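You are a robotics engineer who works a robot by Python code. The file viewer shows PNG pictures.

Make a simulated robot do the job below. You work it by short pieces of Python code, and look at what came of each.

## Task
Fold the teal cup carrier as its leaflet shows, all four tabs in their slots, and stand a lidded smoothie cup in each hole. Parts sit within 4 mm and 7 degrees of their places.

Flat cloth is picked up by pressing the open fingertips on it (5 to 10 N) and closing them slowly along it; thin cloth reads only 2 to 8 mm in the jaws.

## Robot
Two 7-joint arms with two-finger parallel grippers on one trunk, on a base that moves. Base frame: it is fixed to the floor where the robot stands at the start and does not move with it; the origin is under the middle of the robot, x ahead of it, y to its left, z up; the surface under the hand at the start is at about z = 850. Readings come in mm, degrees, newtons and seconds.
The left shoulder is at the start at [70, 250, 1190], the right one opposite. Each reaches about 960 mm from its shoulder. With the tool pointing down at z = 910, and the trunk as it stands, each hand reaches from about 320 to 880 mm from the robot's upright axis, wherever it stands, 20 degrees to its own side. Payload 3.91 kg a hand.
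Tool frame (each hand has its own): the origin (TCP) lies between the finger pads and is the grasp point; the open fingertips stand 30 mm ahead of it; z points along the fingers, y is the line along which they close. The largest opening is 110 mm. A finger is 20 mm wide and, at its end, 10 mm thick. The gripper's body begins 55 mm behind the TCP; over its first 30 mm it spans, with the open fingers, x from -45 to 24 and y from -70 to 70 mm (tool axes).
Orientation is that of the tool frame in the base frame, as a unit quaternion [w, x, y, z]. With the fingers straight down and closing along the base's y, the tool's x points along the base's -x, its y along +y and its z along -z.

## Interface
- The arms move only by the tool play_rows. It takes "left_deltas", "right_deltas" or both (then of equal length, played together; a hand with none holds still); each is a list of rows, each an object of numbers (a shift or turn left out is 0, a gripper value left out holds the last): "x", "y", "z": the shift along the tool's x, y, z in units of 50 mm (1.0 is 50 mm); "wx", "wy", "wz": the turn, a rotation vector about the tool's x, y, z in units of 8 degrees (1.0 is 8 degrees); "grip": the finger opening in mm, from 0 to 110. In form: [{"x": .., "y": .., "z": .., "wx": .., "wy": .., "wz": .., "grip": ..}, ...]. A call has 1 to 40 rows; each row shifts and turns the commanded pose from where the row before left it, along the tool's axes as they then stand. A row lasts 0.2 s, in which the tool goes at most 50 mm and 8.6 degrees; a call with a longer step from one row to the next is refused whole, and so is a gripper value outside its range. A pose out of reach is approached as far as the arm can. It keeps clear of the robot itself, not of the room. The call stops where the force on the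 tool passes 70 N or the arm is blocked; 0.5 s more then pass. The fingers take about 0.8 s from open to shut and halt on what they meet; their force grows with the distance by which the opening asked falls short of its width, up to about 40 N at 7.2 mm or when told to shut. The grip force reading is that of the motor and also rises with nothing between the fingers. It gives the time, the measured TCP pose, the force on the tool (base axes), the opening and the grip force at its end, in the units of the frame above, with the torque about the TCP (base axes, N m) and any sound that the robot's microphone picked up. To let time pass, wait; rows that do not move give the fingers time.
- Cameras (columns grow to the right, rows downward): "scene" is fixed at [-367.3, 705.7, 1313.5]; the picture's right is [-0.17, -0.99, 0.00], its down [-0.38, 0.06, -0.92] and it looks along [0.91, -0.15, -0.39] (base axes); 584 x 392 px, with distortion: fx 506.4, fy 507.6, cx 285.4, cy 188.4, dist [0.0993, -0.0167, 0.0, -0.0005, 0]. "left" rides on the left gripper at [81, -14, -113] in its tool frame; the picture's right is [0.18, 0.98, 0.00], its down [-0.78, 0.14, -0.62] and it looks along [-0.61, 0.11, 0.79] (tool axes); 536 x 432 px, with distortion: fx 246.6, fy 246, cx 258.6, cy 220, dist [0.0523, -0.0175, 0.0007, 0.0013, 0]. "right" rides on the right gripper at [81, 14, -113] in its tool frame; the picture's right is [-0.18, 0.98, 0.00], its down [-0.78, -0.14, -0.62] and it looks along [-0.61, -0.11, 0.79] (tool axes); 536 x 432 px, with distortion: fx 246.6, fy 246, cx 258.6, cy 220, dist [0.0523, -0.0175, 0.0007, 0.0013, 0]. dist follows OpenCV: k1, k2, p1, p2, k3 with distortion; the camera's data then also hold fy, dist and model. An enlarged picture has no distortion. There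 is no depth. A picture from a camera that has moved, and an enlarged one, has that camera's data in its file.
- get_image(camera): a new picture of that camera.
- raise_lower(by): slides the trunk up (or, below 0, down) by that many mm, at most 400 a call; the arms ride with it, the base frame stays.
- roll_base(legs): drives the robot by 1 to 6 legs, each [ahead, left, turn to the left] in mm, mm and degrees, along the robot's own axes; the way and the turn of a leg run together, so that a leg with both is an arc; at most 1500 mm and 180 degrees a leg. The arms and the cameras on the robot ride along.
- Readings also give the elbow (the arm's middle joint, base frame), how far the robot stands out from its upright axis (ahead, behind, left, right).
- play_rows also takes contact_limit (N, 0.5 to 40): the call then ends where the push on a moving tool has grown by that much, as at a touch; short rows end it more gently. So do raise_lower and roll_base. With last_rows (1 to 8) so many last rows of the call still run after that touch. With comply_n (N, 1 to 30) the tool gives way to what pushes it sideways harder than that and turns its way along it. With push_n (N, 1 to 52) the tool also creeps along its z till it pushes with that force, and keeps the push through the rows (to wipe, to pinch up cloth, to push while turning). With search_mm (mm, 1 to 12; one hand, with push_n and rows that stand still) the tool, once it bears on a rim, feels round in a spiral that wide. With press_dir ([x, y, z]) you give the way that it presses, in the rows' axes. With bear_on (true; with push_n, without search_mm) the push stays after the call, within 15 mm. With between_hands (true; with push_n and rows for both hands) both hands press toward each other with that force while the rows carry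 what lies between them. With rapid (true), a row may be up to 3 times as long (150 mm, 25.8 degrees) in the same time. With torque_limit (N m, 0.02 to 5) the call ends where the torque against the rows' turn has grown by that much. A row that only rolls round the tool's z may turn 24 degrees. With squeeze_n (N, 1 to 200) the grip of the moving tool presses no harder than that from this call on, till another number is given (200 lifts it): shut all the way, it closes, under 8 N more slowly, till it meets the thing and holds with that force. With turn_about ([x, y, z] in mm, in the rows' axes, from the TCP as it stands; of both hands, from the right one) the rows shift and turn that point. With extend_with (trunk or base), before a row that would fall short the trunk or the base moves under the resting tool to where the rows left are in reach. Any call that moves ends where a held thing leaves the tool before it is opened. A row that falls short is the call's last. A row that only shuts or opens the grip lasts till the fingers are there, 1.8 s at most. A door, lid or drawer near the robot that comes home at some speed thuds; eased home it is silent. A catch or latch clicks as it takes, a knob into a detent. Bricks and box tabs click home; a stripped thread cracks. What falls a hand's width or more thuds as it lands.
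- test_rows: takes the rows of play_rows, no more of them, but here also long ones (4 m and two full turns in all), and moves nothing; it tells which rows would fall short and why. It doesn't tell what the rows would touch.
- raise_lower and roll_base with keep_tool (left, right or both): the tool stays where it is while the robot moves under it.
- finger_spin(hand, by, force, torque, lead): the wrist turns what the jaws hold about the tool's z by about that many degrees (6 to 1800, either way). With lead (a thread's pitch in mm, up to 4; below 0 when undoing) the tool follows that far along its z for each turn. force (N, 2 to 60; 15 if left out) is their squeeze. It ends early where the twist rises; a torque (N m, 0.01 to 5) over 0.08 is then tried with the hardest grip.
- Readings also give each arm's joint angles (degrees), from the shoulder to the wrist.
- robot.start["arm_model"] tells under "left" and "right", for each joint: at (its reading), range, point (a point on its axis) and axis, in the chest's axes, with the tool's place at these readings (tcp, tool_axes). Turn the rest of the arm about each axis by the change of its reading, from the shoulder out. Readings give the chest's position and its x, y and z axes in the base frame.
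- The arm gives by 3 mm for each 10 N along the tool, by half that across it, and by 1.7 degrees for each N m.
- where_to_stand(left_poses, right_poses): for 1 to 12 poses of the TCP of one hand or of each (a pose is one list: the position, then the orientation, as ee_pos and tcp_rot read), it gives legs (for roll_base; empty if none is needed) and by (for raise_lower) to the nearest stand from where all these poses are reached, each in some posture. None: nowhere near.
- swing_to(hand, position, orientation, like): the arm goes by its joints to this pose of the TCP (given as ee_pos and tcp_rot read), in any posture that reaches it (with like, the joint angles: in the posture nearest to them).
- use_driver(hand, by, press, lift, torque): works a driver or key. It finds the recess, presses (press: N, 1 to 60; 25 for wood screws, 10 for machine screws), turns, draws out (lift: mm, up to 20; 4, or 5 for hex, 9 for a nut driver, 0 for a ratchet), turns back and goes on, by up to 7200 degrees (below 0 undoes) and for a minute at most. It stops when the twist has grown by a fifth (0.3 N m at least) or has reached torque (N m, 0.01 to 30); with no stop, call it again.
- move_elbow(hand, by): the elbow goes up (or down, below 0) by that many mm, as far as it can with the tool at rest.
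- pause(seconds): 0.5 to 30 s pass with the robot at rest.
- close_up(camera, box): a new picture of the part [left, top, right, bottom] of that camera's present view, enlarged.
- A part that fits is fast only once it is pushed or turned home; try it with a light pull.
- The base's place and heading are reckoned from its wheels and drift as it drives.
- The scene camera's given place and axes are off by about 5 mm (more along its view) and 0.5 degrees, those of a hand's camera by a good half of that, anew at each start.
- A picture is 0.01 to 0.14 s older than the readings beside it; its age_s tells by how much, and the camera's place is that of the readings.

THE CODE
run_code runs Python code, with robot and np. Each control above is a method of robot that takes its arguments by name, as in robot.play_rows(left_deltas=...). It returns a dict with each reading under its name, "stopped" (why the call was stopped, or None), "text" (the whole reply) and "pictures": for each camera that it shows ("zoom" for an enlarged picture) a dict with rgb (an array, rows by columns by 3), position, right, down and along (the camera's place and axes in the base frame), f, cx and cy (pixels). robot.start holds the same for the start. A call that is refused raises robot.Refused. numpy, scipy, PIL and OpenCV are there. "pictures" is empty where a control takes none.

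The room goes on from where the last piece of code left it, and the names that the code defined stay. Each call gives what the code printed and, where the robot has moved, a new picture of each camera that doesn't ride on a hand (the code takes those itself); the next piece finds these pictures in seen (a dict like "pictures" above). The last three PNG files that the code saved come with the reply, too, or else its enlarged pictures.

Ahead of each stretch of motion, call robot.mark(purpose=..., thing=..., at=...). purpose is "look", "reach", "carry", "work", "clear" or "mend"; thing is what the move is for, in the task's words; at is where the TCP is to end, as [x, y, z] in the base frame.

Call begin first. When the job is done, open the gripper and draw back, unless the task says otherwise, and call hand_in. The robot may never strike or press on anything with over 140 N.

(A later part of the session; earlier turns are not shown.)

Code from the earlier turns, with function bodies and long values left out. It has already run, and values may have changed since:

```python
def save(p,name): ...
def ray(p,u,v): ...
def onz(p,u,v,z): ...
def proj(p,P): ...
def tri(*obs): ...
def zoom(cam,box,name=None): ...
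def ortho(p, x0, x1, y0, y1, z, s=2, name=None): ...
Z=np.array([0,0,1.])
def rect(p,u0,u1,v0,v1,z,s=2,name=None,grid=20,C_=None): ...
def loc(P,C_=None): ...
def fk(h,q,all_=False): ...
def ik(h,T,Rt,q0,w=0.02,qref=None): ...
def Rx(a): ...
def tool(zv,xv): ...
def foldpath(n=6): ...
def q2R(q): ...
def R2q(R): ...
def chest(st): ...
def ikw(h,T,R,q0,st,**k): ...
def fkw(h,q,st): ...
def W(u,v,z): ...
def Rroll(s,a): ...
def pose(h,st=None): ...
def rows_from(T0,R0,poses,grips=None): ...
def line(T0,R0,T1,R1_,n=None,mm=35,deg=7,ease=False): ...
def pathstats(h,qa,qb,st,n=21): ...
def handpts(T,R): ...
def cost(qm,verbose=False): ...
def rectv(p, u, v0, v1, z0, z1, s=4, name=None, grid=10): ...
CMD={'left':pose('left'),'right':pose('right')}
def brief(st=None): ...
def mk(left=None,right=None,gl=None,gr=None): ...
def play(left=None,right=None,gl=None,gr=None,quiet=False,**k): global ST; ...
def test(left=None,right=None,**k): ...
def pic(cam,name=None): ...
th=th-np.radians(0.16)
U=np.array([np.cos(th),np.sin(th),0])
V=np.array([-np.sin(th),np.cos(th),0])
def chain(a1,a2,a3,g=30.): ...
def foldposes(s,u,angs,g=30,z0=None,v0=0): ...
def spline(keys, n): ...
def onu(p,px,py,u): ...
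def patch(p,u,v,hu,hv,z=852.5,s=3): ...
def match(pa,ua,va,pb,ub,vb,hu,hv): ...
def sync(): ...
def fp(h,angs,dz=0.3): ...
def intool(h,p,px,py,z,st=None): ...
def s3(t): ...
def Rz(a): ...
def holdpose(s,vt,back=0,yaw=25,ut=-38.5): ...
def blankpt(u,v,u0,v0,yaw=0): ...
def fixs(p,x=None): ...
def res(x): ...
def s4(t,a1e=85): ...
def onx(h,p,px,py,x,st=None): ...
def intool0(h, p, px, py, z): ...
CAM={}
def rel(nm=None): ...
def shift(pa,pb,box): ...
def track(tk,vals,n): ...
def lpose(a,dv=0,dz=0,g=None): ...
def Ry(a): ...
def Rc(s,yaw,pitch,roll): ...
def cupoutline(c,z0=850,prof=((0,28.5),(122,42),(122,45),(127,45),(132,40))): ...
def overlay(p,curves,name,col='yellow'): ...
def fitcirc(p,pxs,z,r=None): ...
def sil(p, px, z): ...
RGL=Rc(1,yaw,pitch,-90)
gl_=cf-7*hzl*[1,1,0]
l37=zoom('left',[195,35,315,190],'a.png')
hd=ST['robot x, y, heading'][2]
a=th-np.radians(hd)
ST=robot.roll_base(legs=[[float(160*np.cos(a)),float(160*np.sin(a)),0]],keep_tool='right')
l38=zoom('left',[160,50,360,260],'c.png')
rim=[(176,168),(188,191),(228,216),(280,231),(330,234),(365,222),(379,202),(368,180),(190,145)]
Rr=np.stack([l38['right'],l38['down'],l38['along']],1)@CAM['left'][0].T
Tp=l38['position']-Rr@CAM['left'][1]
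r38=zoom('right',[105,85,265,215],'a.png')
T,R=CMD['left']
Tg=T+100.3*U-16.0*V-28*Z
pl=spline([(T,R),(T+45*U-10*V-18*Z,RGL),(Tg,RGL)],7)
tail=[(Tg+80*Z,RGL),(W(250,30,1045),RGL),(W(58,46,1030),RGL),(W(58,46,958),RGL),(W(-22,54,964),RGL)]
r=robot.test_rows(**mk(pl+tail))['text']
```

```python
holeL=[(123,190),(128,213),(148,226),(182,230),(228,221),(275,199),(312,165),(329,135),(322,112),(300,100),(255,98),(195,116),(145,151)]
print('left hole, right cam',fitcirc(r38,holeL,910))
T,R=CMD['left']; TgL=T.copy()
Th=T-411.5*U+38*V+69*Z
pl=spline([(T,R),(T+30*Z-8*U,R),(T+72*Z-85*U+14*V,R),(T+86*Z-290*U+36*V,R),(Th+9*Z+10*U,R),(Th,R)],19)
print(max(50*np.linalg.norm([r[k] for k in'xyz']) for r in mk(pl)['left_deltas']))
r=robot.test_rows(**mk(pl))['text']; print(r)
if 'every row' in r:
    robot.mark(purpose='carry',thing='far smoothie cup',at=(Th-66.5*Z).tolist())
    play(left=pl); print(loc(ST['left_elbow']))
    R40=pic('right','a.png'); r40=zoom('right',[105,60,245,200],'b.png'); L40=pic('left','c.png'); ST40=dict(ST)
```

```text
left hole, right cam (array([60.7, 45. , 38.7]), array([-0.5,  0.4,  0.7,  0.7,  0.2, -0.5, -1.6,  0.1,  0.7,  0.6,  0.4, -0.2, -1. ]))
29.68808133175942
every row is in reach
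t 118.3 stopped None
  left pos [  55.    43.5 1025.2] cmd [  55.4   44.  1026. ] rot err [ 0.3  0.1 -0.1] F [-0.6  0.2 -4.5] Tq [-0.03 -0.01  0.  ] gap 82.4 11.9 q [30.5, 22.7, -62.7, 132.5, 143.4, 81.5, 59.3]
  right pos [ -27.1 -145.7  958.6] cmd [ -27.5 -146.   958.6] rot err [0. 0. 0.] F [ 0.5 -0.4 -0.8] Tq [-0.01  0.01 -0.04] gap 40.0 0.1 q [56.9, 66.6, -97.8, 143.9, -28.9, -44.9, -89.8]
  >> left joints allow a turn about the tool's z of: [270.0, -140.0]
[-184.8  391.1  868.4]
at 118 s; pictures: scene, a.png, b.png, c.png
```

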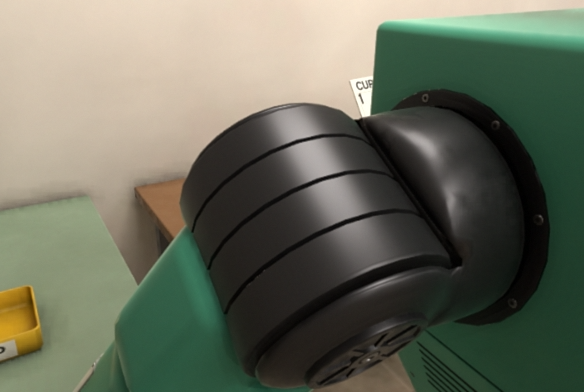

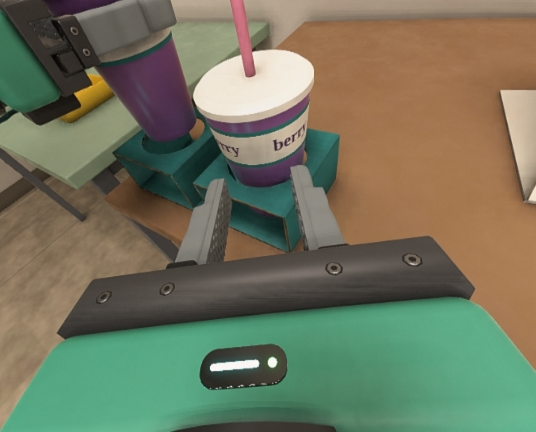

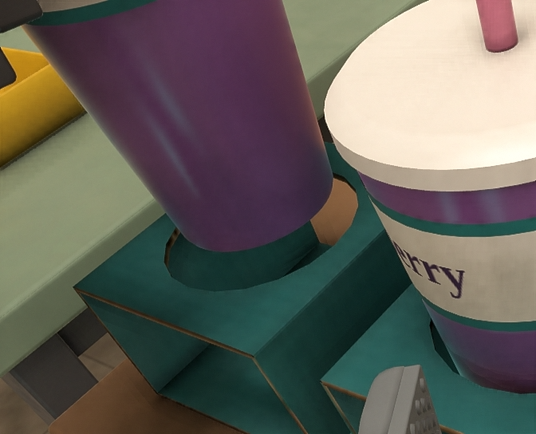

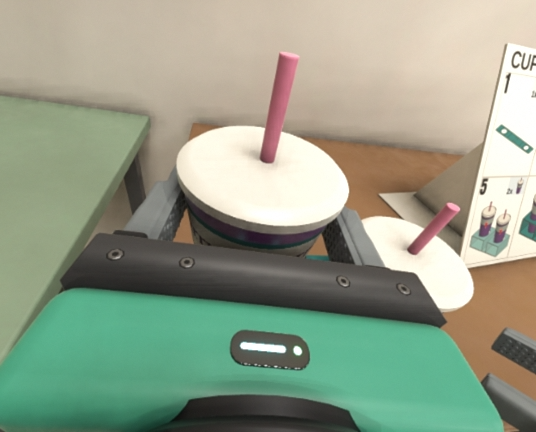

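```python
r40b=zoom('right',[132,100,214,166],'a.png'); l40=zoom('left',[340,190,490,320],'b.png'); l40c=zoom('left',[160,90,370,260],'c.png')
```

```text
at 118 s; pictures: a.png, b.png, c.png
```

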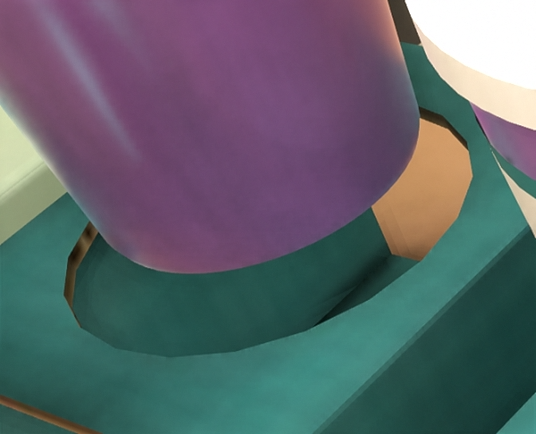

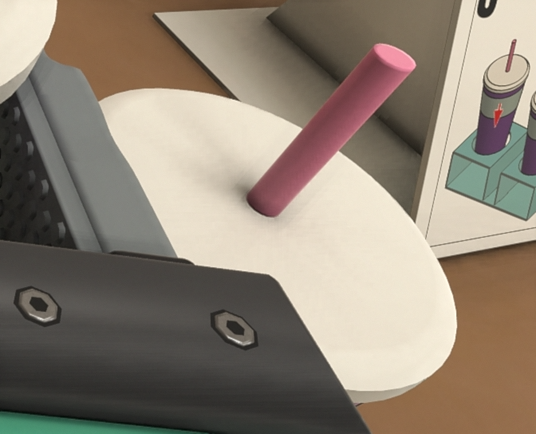

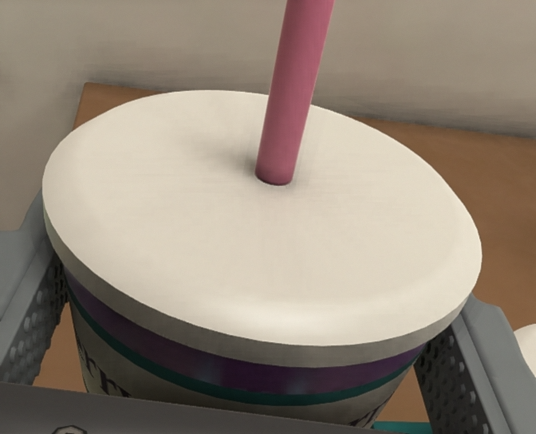

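```python
hole=[(64,295),(78,328),(114,349),(169,357),(236,351),(308,330),(369,300),(422,258),(458,216),(473,177),(468,144),(447,119),(69,258),(88,224)]
print('hole',fitcirc(r40b,hole,910.0))
foot=[(120,253),(150,268),(190,274),(240,268),(300,248),(350,222),(390,189),(413,155),(420,125)]
for z in (917,918,919,920): print('foot',z,fitcirc(r40b,foot,z)[0])
rim=[(42,188),(60,232),(120,287),(200,327),(300,345),(390,341),(455,308),(482,255),(460,205),(80,125)]
print('held lid',[fitcirc(l40c,rim,z)[0] for z in (1045,1047,1049)])
print('first lid',[fitcirc(l40,[(457,320),(445,360),(415,383),(360,391),(443,270),(105,100)],z)[0] for z in (980,982)],'straw',loc(onz(l40,264,205,986.5)),loc(onz(l40c,274,178,1052)))
```

```text
hole (array([60.2, 43.7, 38.9]), array([-0.1,  0.3,  0.2, -0.1, -0.1,  0. ,  0.1, -0.4, -0.1,  0.1,  0.1,  0.1, -0.1, -0.2]))
foot 917 [64.2 44.7 29.6]
foot 918 [63.2 43.  29.4]
foot 919 [62.1 41.3 29.2]
foot 920 [61.1 39.6 29. ]
held lid [array([70.1, 42.3, 46.6]), array([66.6, 43.1, 45.2]), array([63.1, 43.9, 43.9])]
first lid [array([ 67.9, -88.9,  45.5]), array([ 66.2, -86.6,  44.8])] straw [ 65.7 -85.9 986.5] [  64.3   43.4 1052. ]
at 118 s; pictures: none, as the robot has not moved
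```

```python
T,R=CMD['left']; d=-2.1*U+0.5*V
pl=[(T+d*k-dz*Z,R) for k,dz in [(0.6,5),(1,16),(1,31),(1,46),(1,56),(1,61)]]
play(left=pl); print(loc(ST['left_elbow']))
r41=zoom('right',[115,90,225,190],'a.png'); l41=zoom('left',[340,150,490,290],'b.png'); l41c=zoom('left',[160,90,370,260],'c.png')
```

```text
t 119.9 stopped None
  left pos [ 53.3  44.  964.7] cmd [ 53.3  44.5 965. ] rot err [ 0.3  0.1 -0.1] F [ 0.1  0.7 -4.9] Tq [0.01 0.03 0.  ] gap 82.4 11.7 q [25.8, 25.4, -66.0, 127.7, 136.3, 76.0, 67.0]
  right pos [ -27.3 -145.6  958.7] cmd [ -27.5 -146.   958.6] rot err [0. 0. 0.] F [ 0.2 -0.6  0.4] Tq [0.   0.03 0.01] gap 40.0 0.1 q [56.9, 66.6, -97.8, 143.8, -29.0, -44.9, -89.8]
  >> left joints allow a turn about the tool's z of: [290.0, -150.0]
[-212.   406.   860.5]
at 120 s; pictures: scene, a.png, b.png, c.png
```

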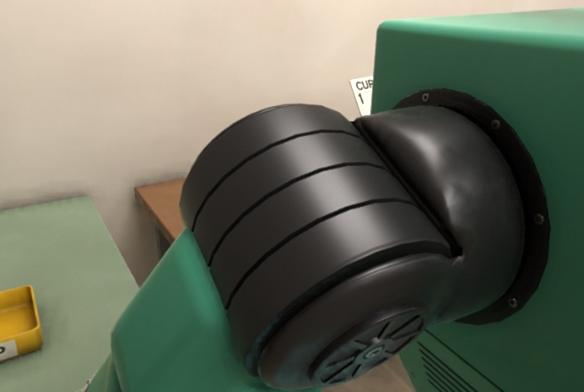

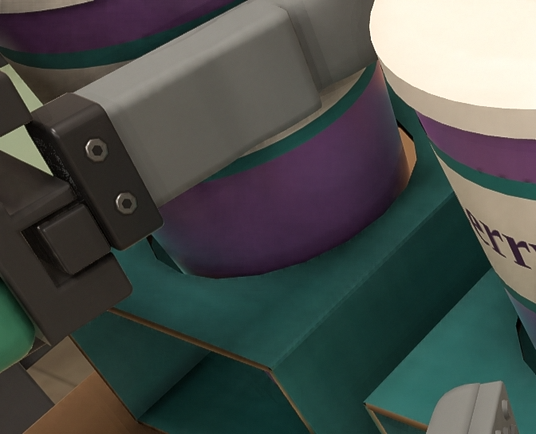

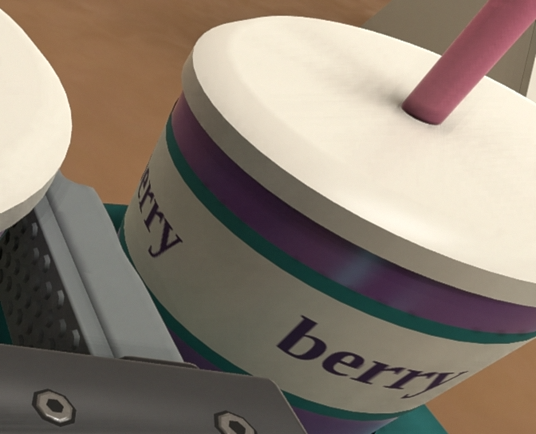

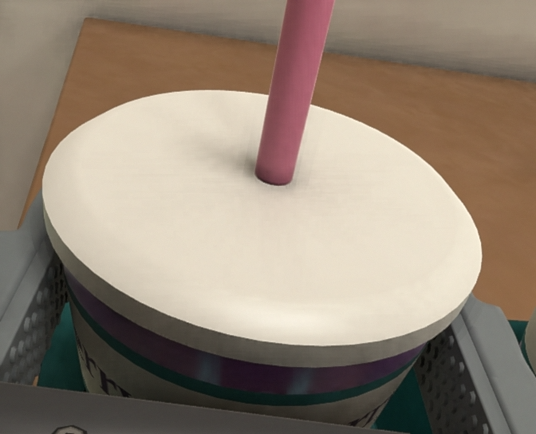

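```python
print('straws',loc(onz(l41,422,112,986.5)),loc(onz(l41c,274,178,991)))
T,R=CMD['left']
play(left=line(T,R,T-7*Z,R,n=6),contact_limit=5)
r42=zoom('right',[115,90,225,190],'a.png')
```

```text
straws [ 62.4 -79.6 986.5] [ 59.2  44.8 991. ]
t 121.4 stopped None
  left pos [ 55.4  44.8 955.8] cmd [ 53.3  44.5 958. ] rot err [ 0.3  0.1 -0.1] F [ 1.3  0.7 -1.2] Tq [0.01 0.06 0.01] gap 82.4 11.7 q [25.3, 25.7, -66.0, 127.0, 135.8, 75.2, 67.7]
  right pos [ -27.4 -145.5  958.8] cmd [ -27.5 -146.   958.6] rot err [0. 0. 0.] F [-0.3 -0.2 -0.1] Tq [0.   0.03 0.  ] gap 40.0 0.0 q [56.9, 66.6, -97.8, 143.8, -29.0, -44.9, -89.8]
  >> left joints allow a turn about the tool's z of: [290.0, -150.0]
at 121 s; pictures: scene, a.png
```

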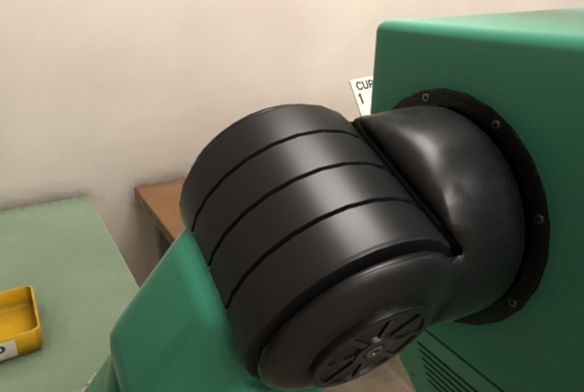

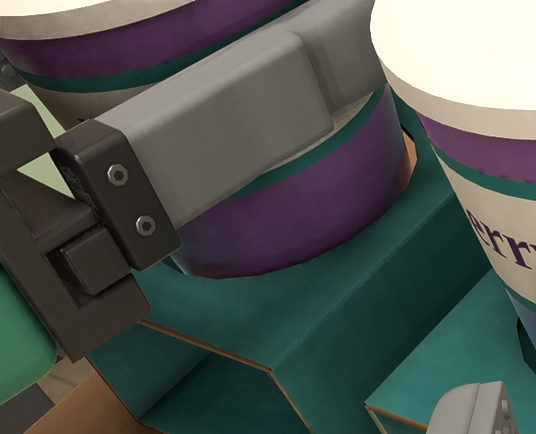

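```python
T,R=CMD['left']
Te=T-92*R[:,2]+12*Z
pl=[(T-0.5*Z,R)]+spline([(T-0.5*Z,R),(T-45*R[:,2]+1*Z,R),(Te,R)],7)
robot.mark(purpose='clear',thing='far smoothie cup',at=Te.tolist())
play(left=pl[:1],gl=104,quiet=True)
play(left=pl[1:])
L43=pic('left','a.png'); l43=zoom('left',[170,100,350,260],'b.png'); r43=zoom('right',[115,90,225,190],'c.png')
```

```text
t 124.4 stopped None
  left pos [-38.   54.6 976.2] cmd [-38.   54.1 976.4] rot err [ 0.3  0.1 -0.2] F [ 0.3 -0.1  1. ] Tq [ 0.03 -0.03 -0.01] gap 103.6 0.1 q [18.7, 26.5, -72.3, 138.6, 126.6, 83.3, 63.3]
  right pos [ -27.4 -145.6  958.7] cmd [ -27.5 -146.   958.6] rot err [0. 0. 0.] F [-0.1  0.4 -1.2] Tq [-0.01  0.03  0.01] gap 40.0 0.0 q [56.9, 66.5, -97.8, 143.7, -29.0, -44.9, -89.7]
  >> left joints allow a turn about the tool's z of: [260.0, -150.0]
at 124 s; pictures: scene, a.png, b.png, c.png
```

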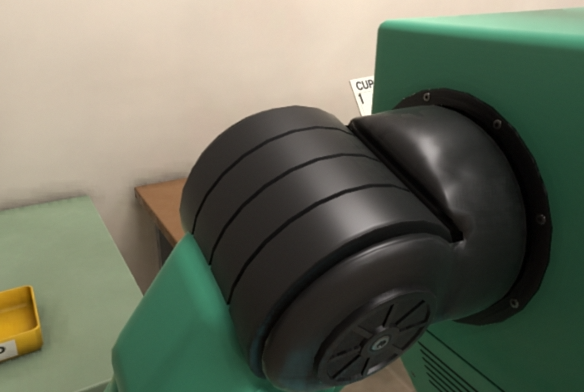

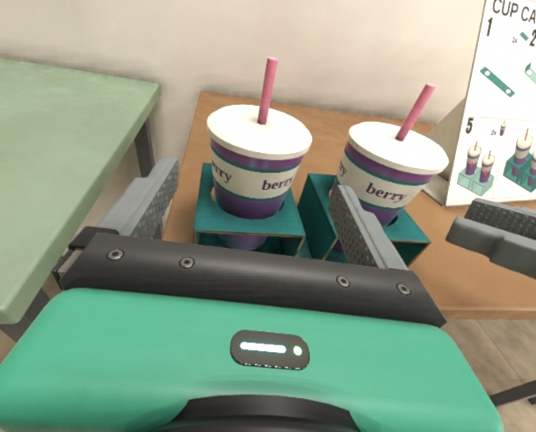

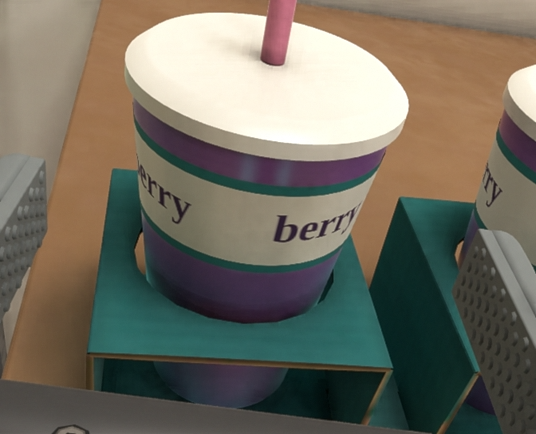

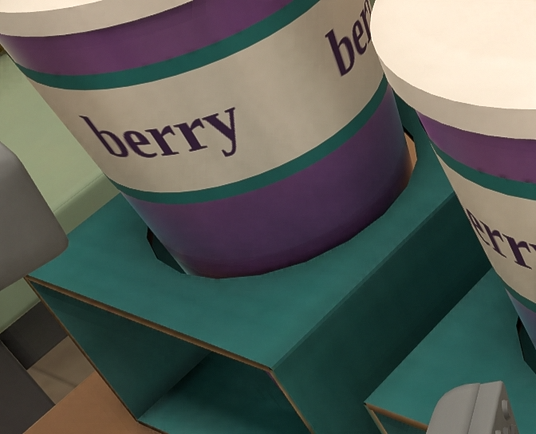

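```python
robot.mark(purpose='clear',thing='teal cup carrier',at=(CMD['left'][0]-170*U).tolist())
ST=robot.roll_base(legs=[[-170,0,0]]); sync(); brief()
s44=fixs(zoom('scene',[205,150,405,320],'a.png')); L44=pic('left'); R44=pic('right')
l44=zoom('left',[195,70,385,225],'b.png'); r44=zoom('right',[180,60,370,215],'c.png')
```

```text
t 126.3 stopped None
  left pos [-210.3   57.9  974.5] cmd [-210.3   57.9  974.5] rot err [0. 0. 0.] F [ 0.2 -0.2 -0.5] Tq [ 0.01  0.01 -0.04] gap 103.6 0.1 q [18.6, 26.6, -72.4, 138.5, 126.2, 83.1, 63.6]
  right pos [-197.4 -142.3  959.8] cmd [-197.4 -142.3  959.8] rot err [0. 0. 0.] F [0.4 0.2 0.7] Tq [-0.   -0.04 -0.01] gap 40.0 0.1 q [56.9, 66.5, -97.8, 143.8, -29.0, -44.9, -89.7]
at 126 s; pictures: scene, a.png, b.png, c.png
```

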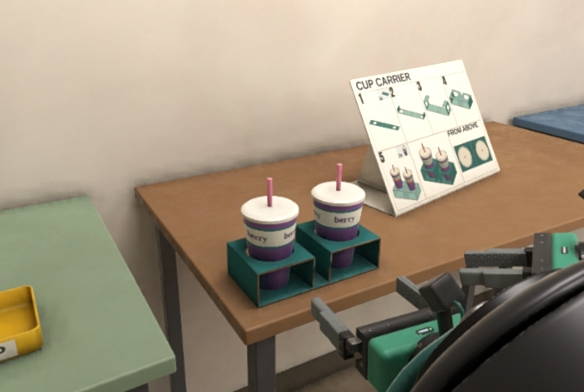

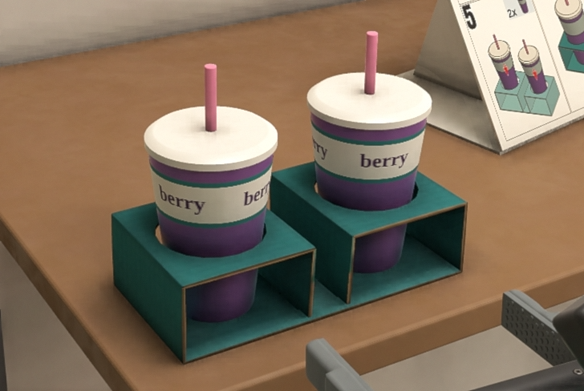

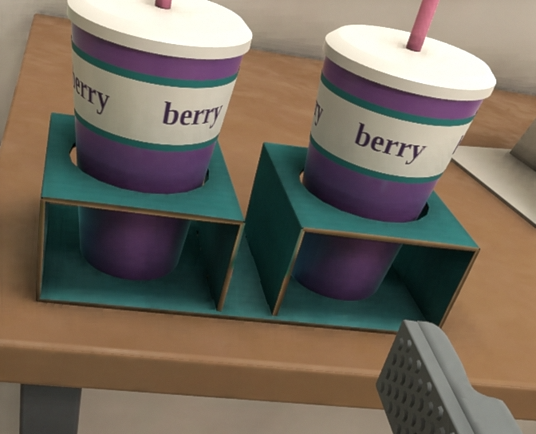

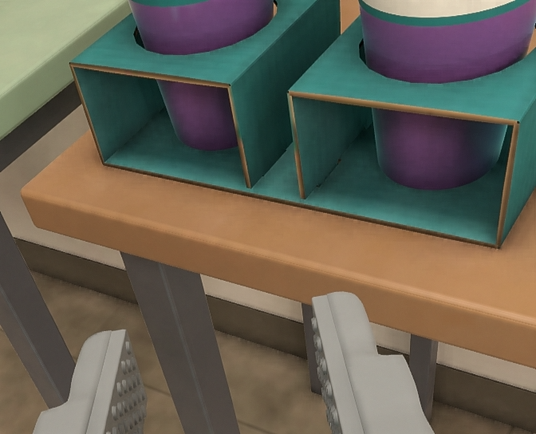

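```python
u0=loc(onz(l44,39,300,851))[0]
pp={k:onu(l44,*px,u0+du) for k,(px,du) in {'L outer top':((42,201),0),'L outer foot':((39,299),0),'L inner top':((242,223),0.8),'L inner foot':((220,309),4),'R inner top':((303,231),1.2),'R inner foot':((275,314),4.4),'R outer top':((477,249),2.6)}.items()}
for k,v in pp.items(): print(k,v)
for a,b in (('L outer top','L outer foot'),('L inner top','L inner foot'),('R inner top','R inner foot')):
    d=pp[a]-pp[b]; print(a,'lean deg',round(np.degrees(np.arctan2(d[1],d[2])),1))
sa=fixs(zoom('scene',[222,225,322,310],'a.png')); sb=fixs(zoom('scene',[292,205,388,288],'b.png')); zoom('right',[255,90,315,145],'c.png');
```

```text
L outer top [  7.5  93.8 907.1]
L outer foot [  7.5  92.9 851.6]
L inner top [  8.3  -5.5 908.2]
L inner foot [ 11.5  -6.3 854.1]
R inner top [  8.7 -38.2 907.8]
R inner foot [ 11.9 -38.6 854.2]
R outer top [  10.1 -137.5  909.2]
L outer top lean deg 0.9
L inner top lean deg 0.9
R inner top lean deg 0.4
at 126 s; pictures: a.png, b.png, c.png
```

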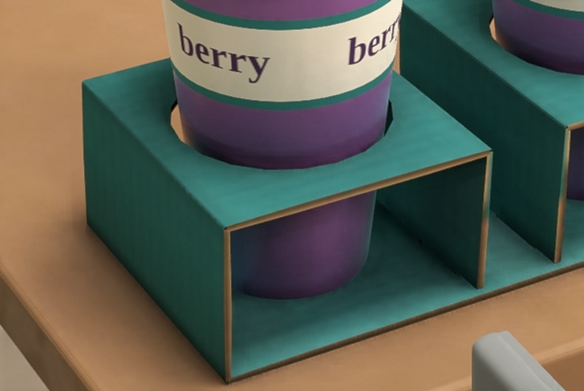

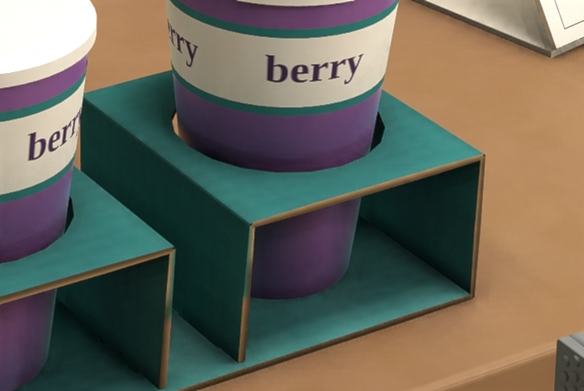

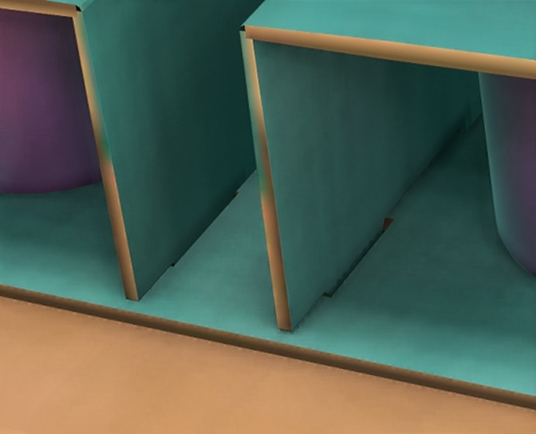

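```python
hL=fitcirc(sa,[(171,118),(177,135),(200,153),(232,165),(270,170),(310,168),(350,158),(380,141),(392,118)],910,38.8)[0]
fL=fitcirc(sa,[(243,292),(265,297),(290,298),(320,294),(345,283),(362,268)],853,29.5)[0]
hR=fitcirc(sb,[(172,122),(178,139),(200,155),(232,167),(270,172),(310,170),(345,161),(372,148),(384,127)],910,38.8)[0]
fR=fitcirc(sb,[(255,297),(280,299),(305,296),(328,288),(345,274)],853,29.5)[0]
print('left',(fL-hL)[:2],'right',(fR-hR)[:2])
```

```text
left [ 0.8 -1. ] right [-0.1  0. ]
at 126 s; pictures: none, as the robot has not moved
```

Request:
hand_in()

```text
Handed in.
```

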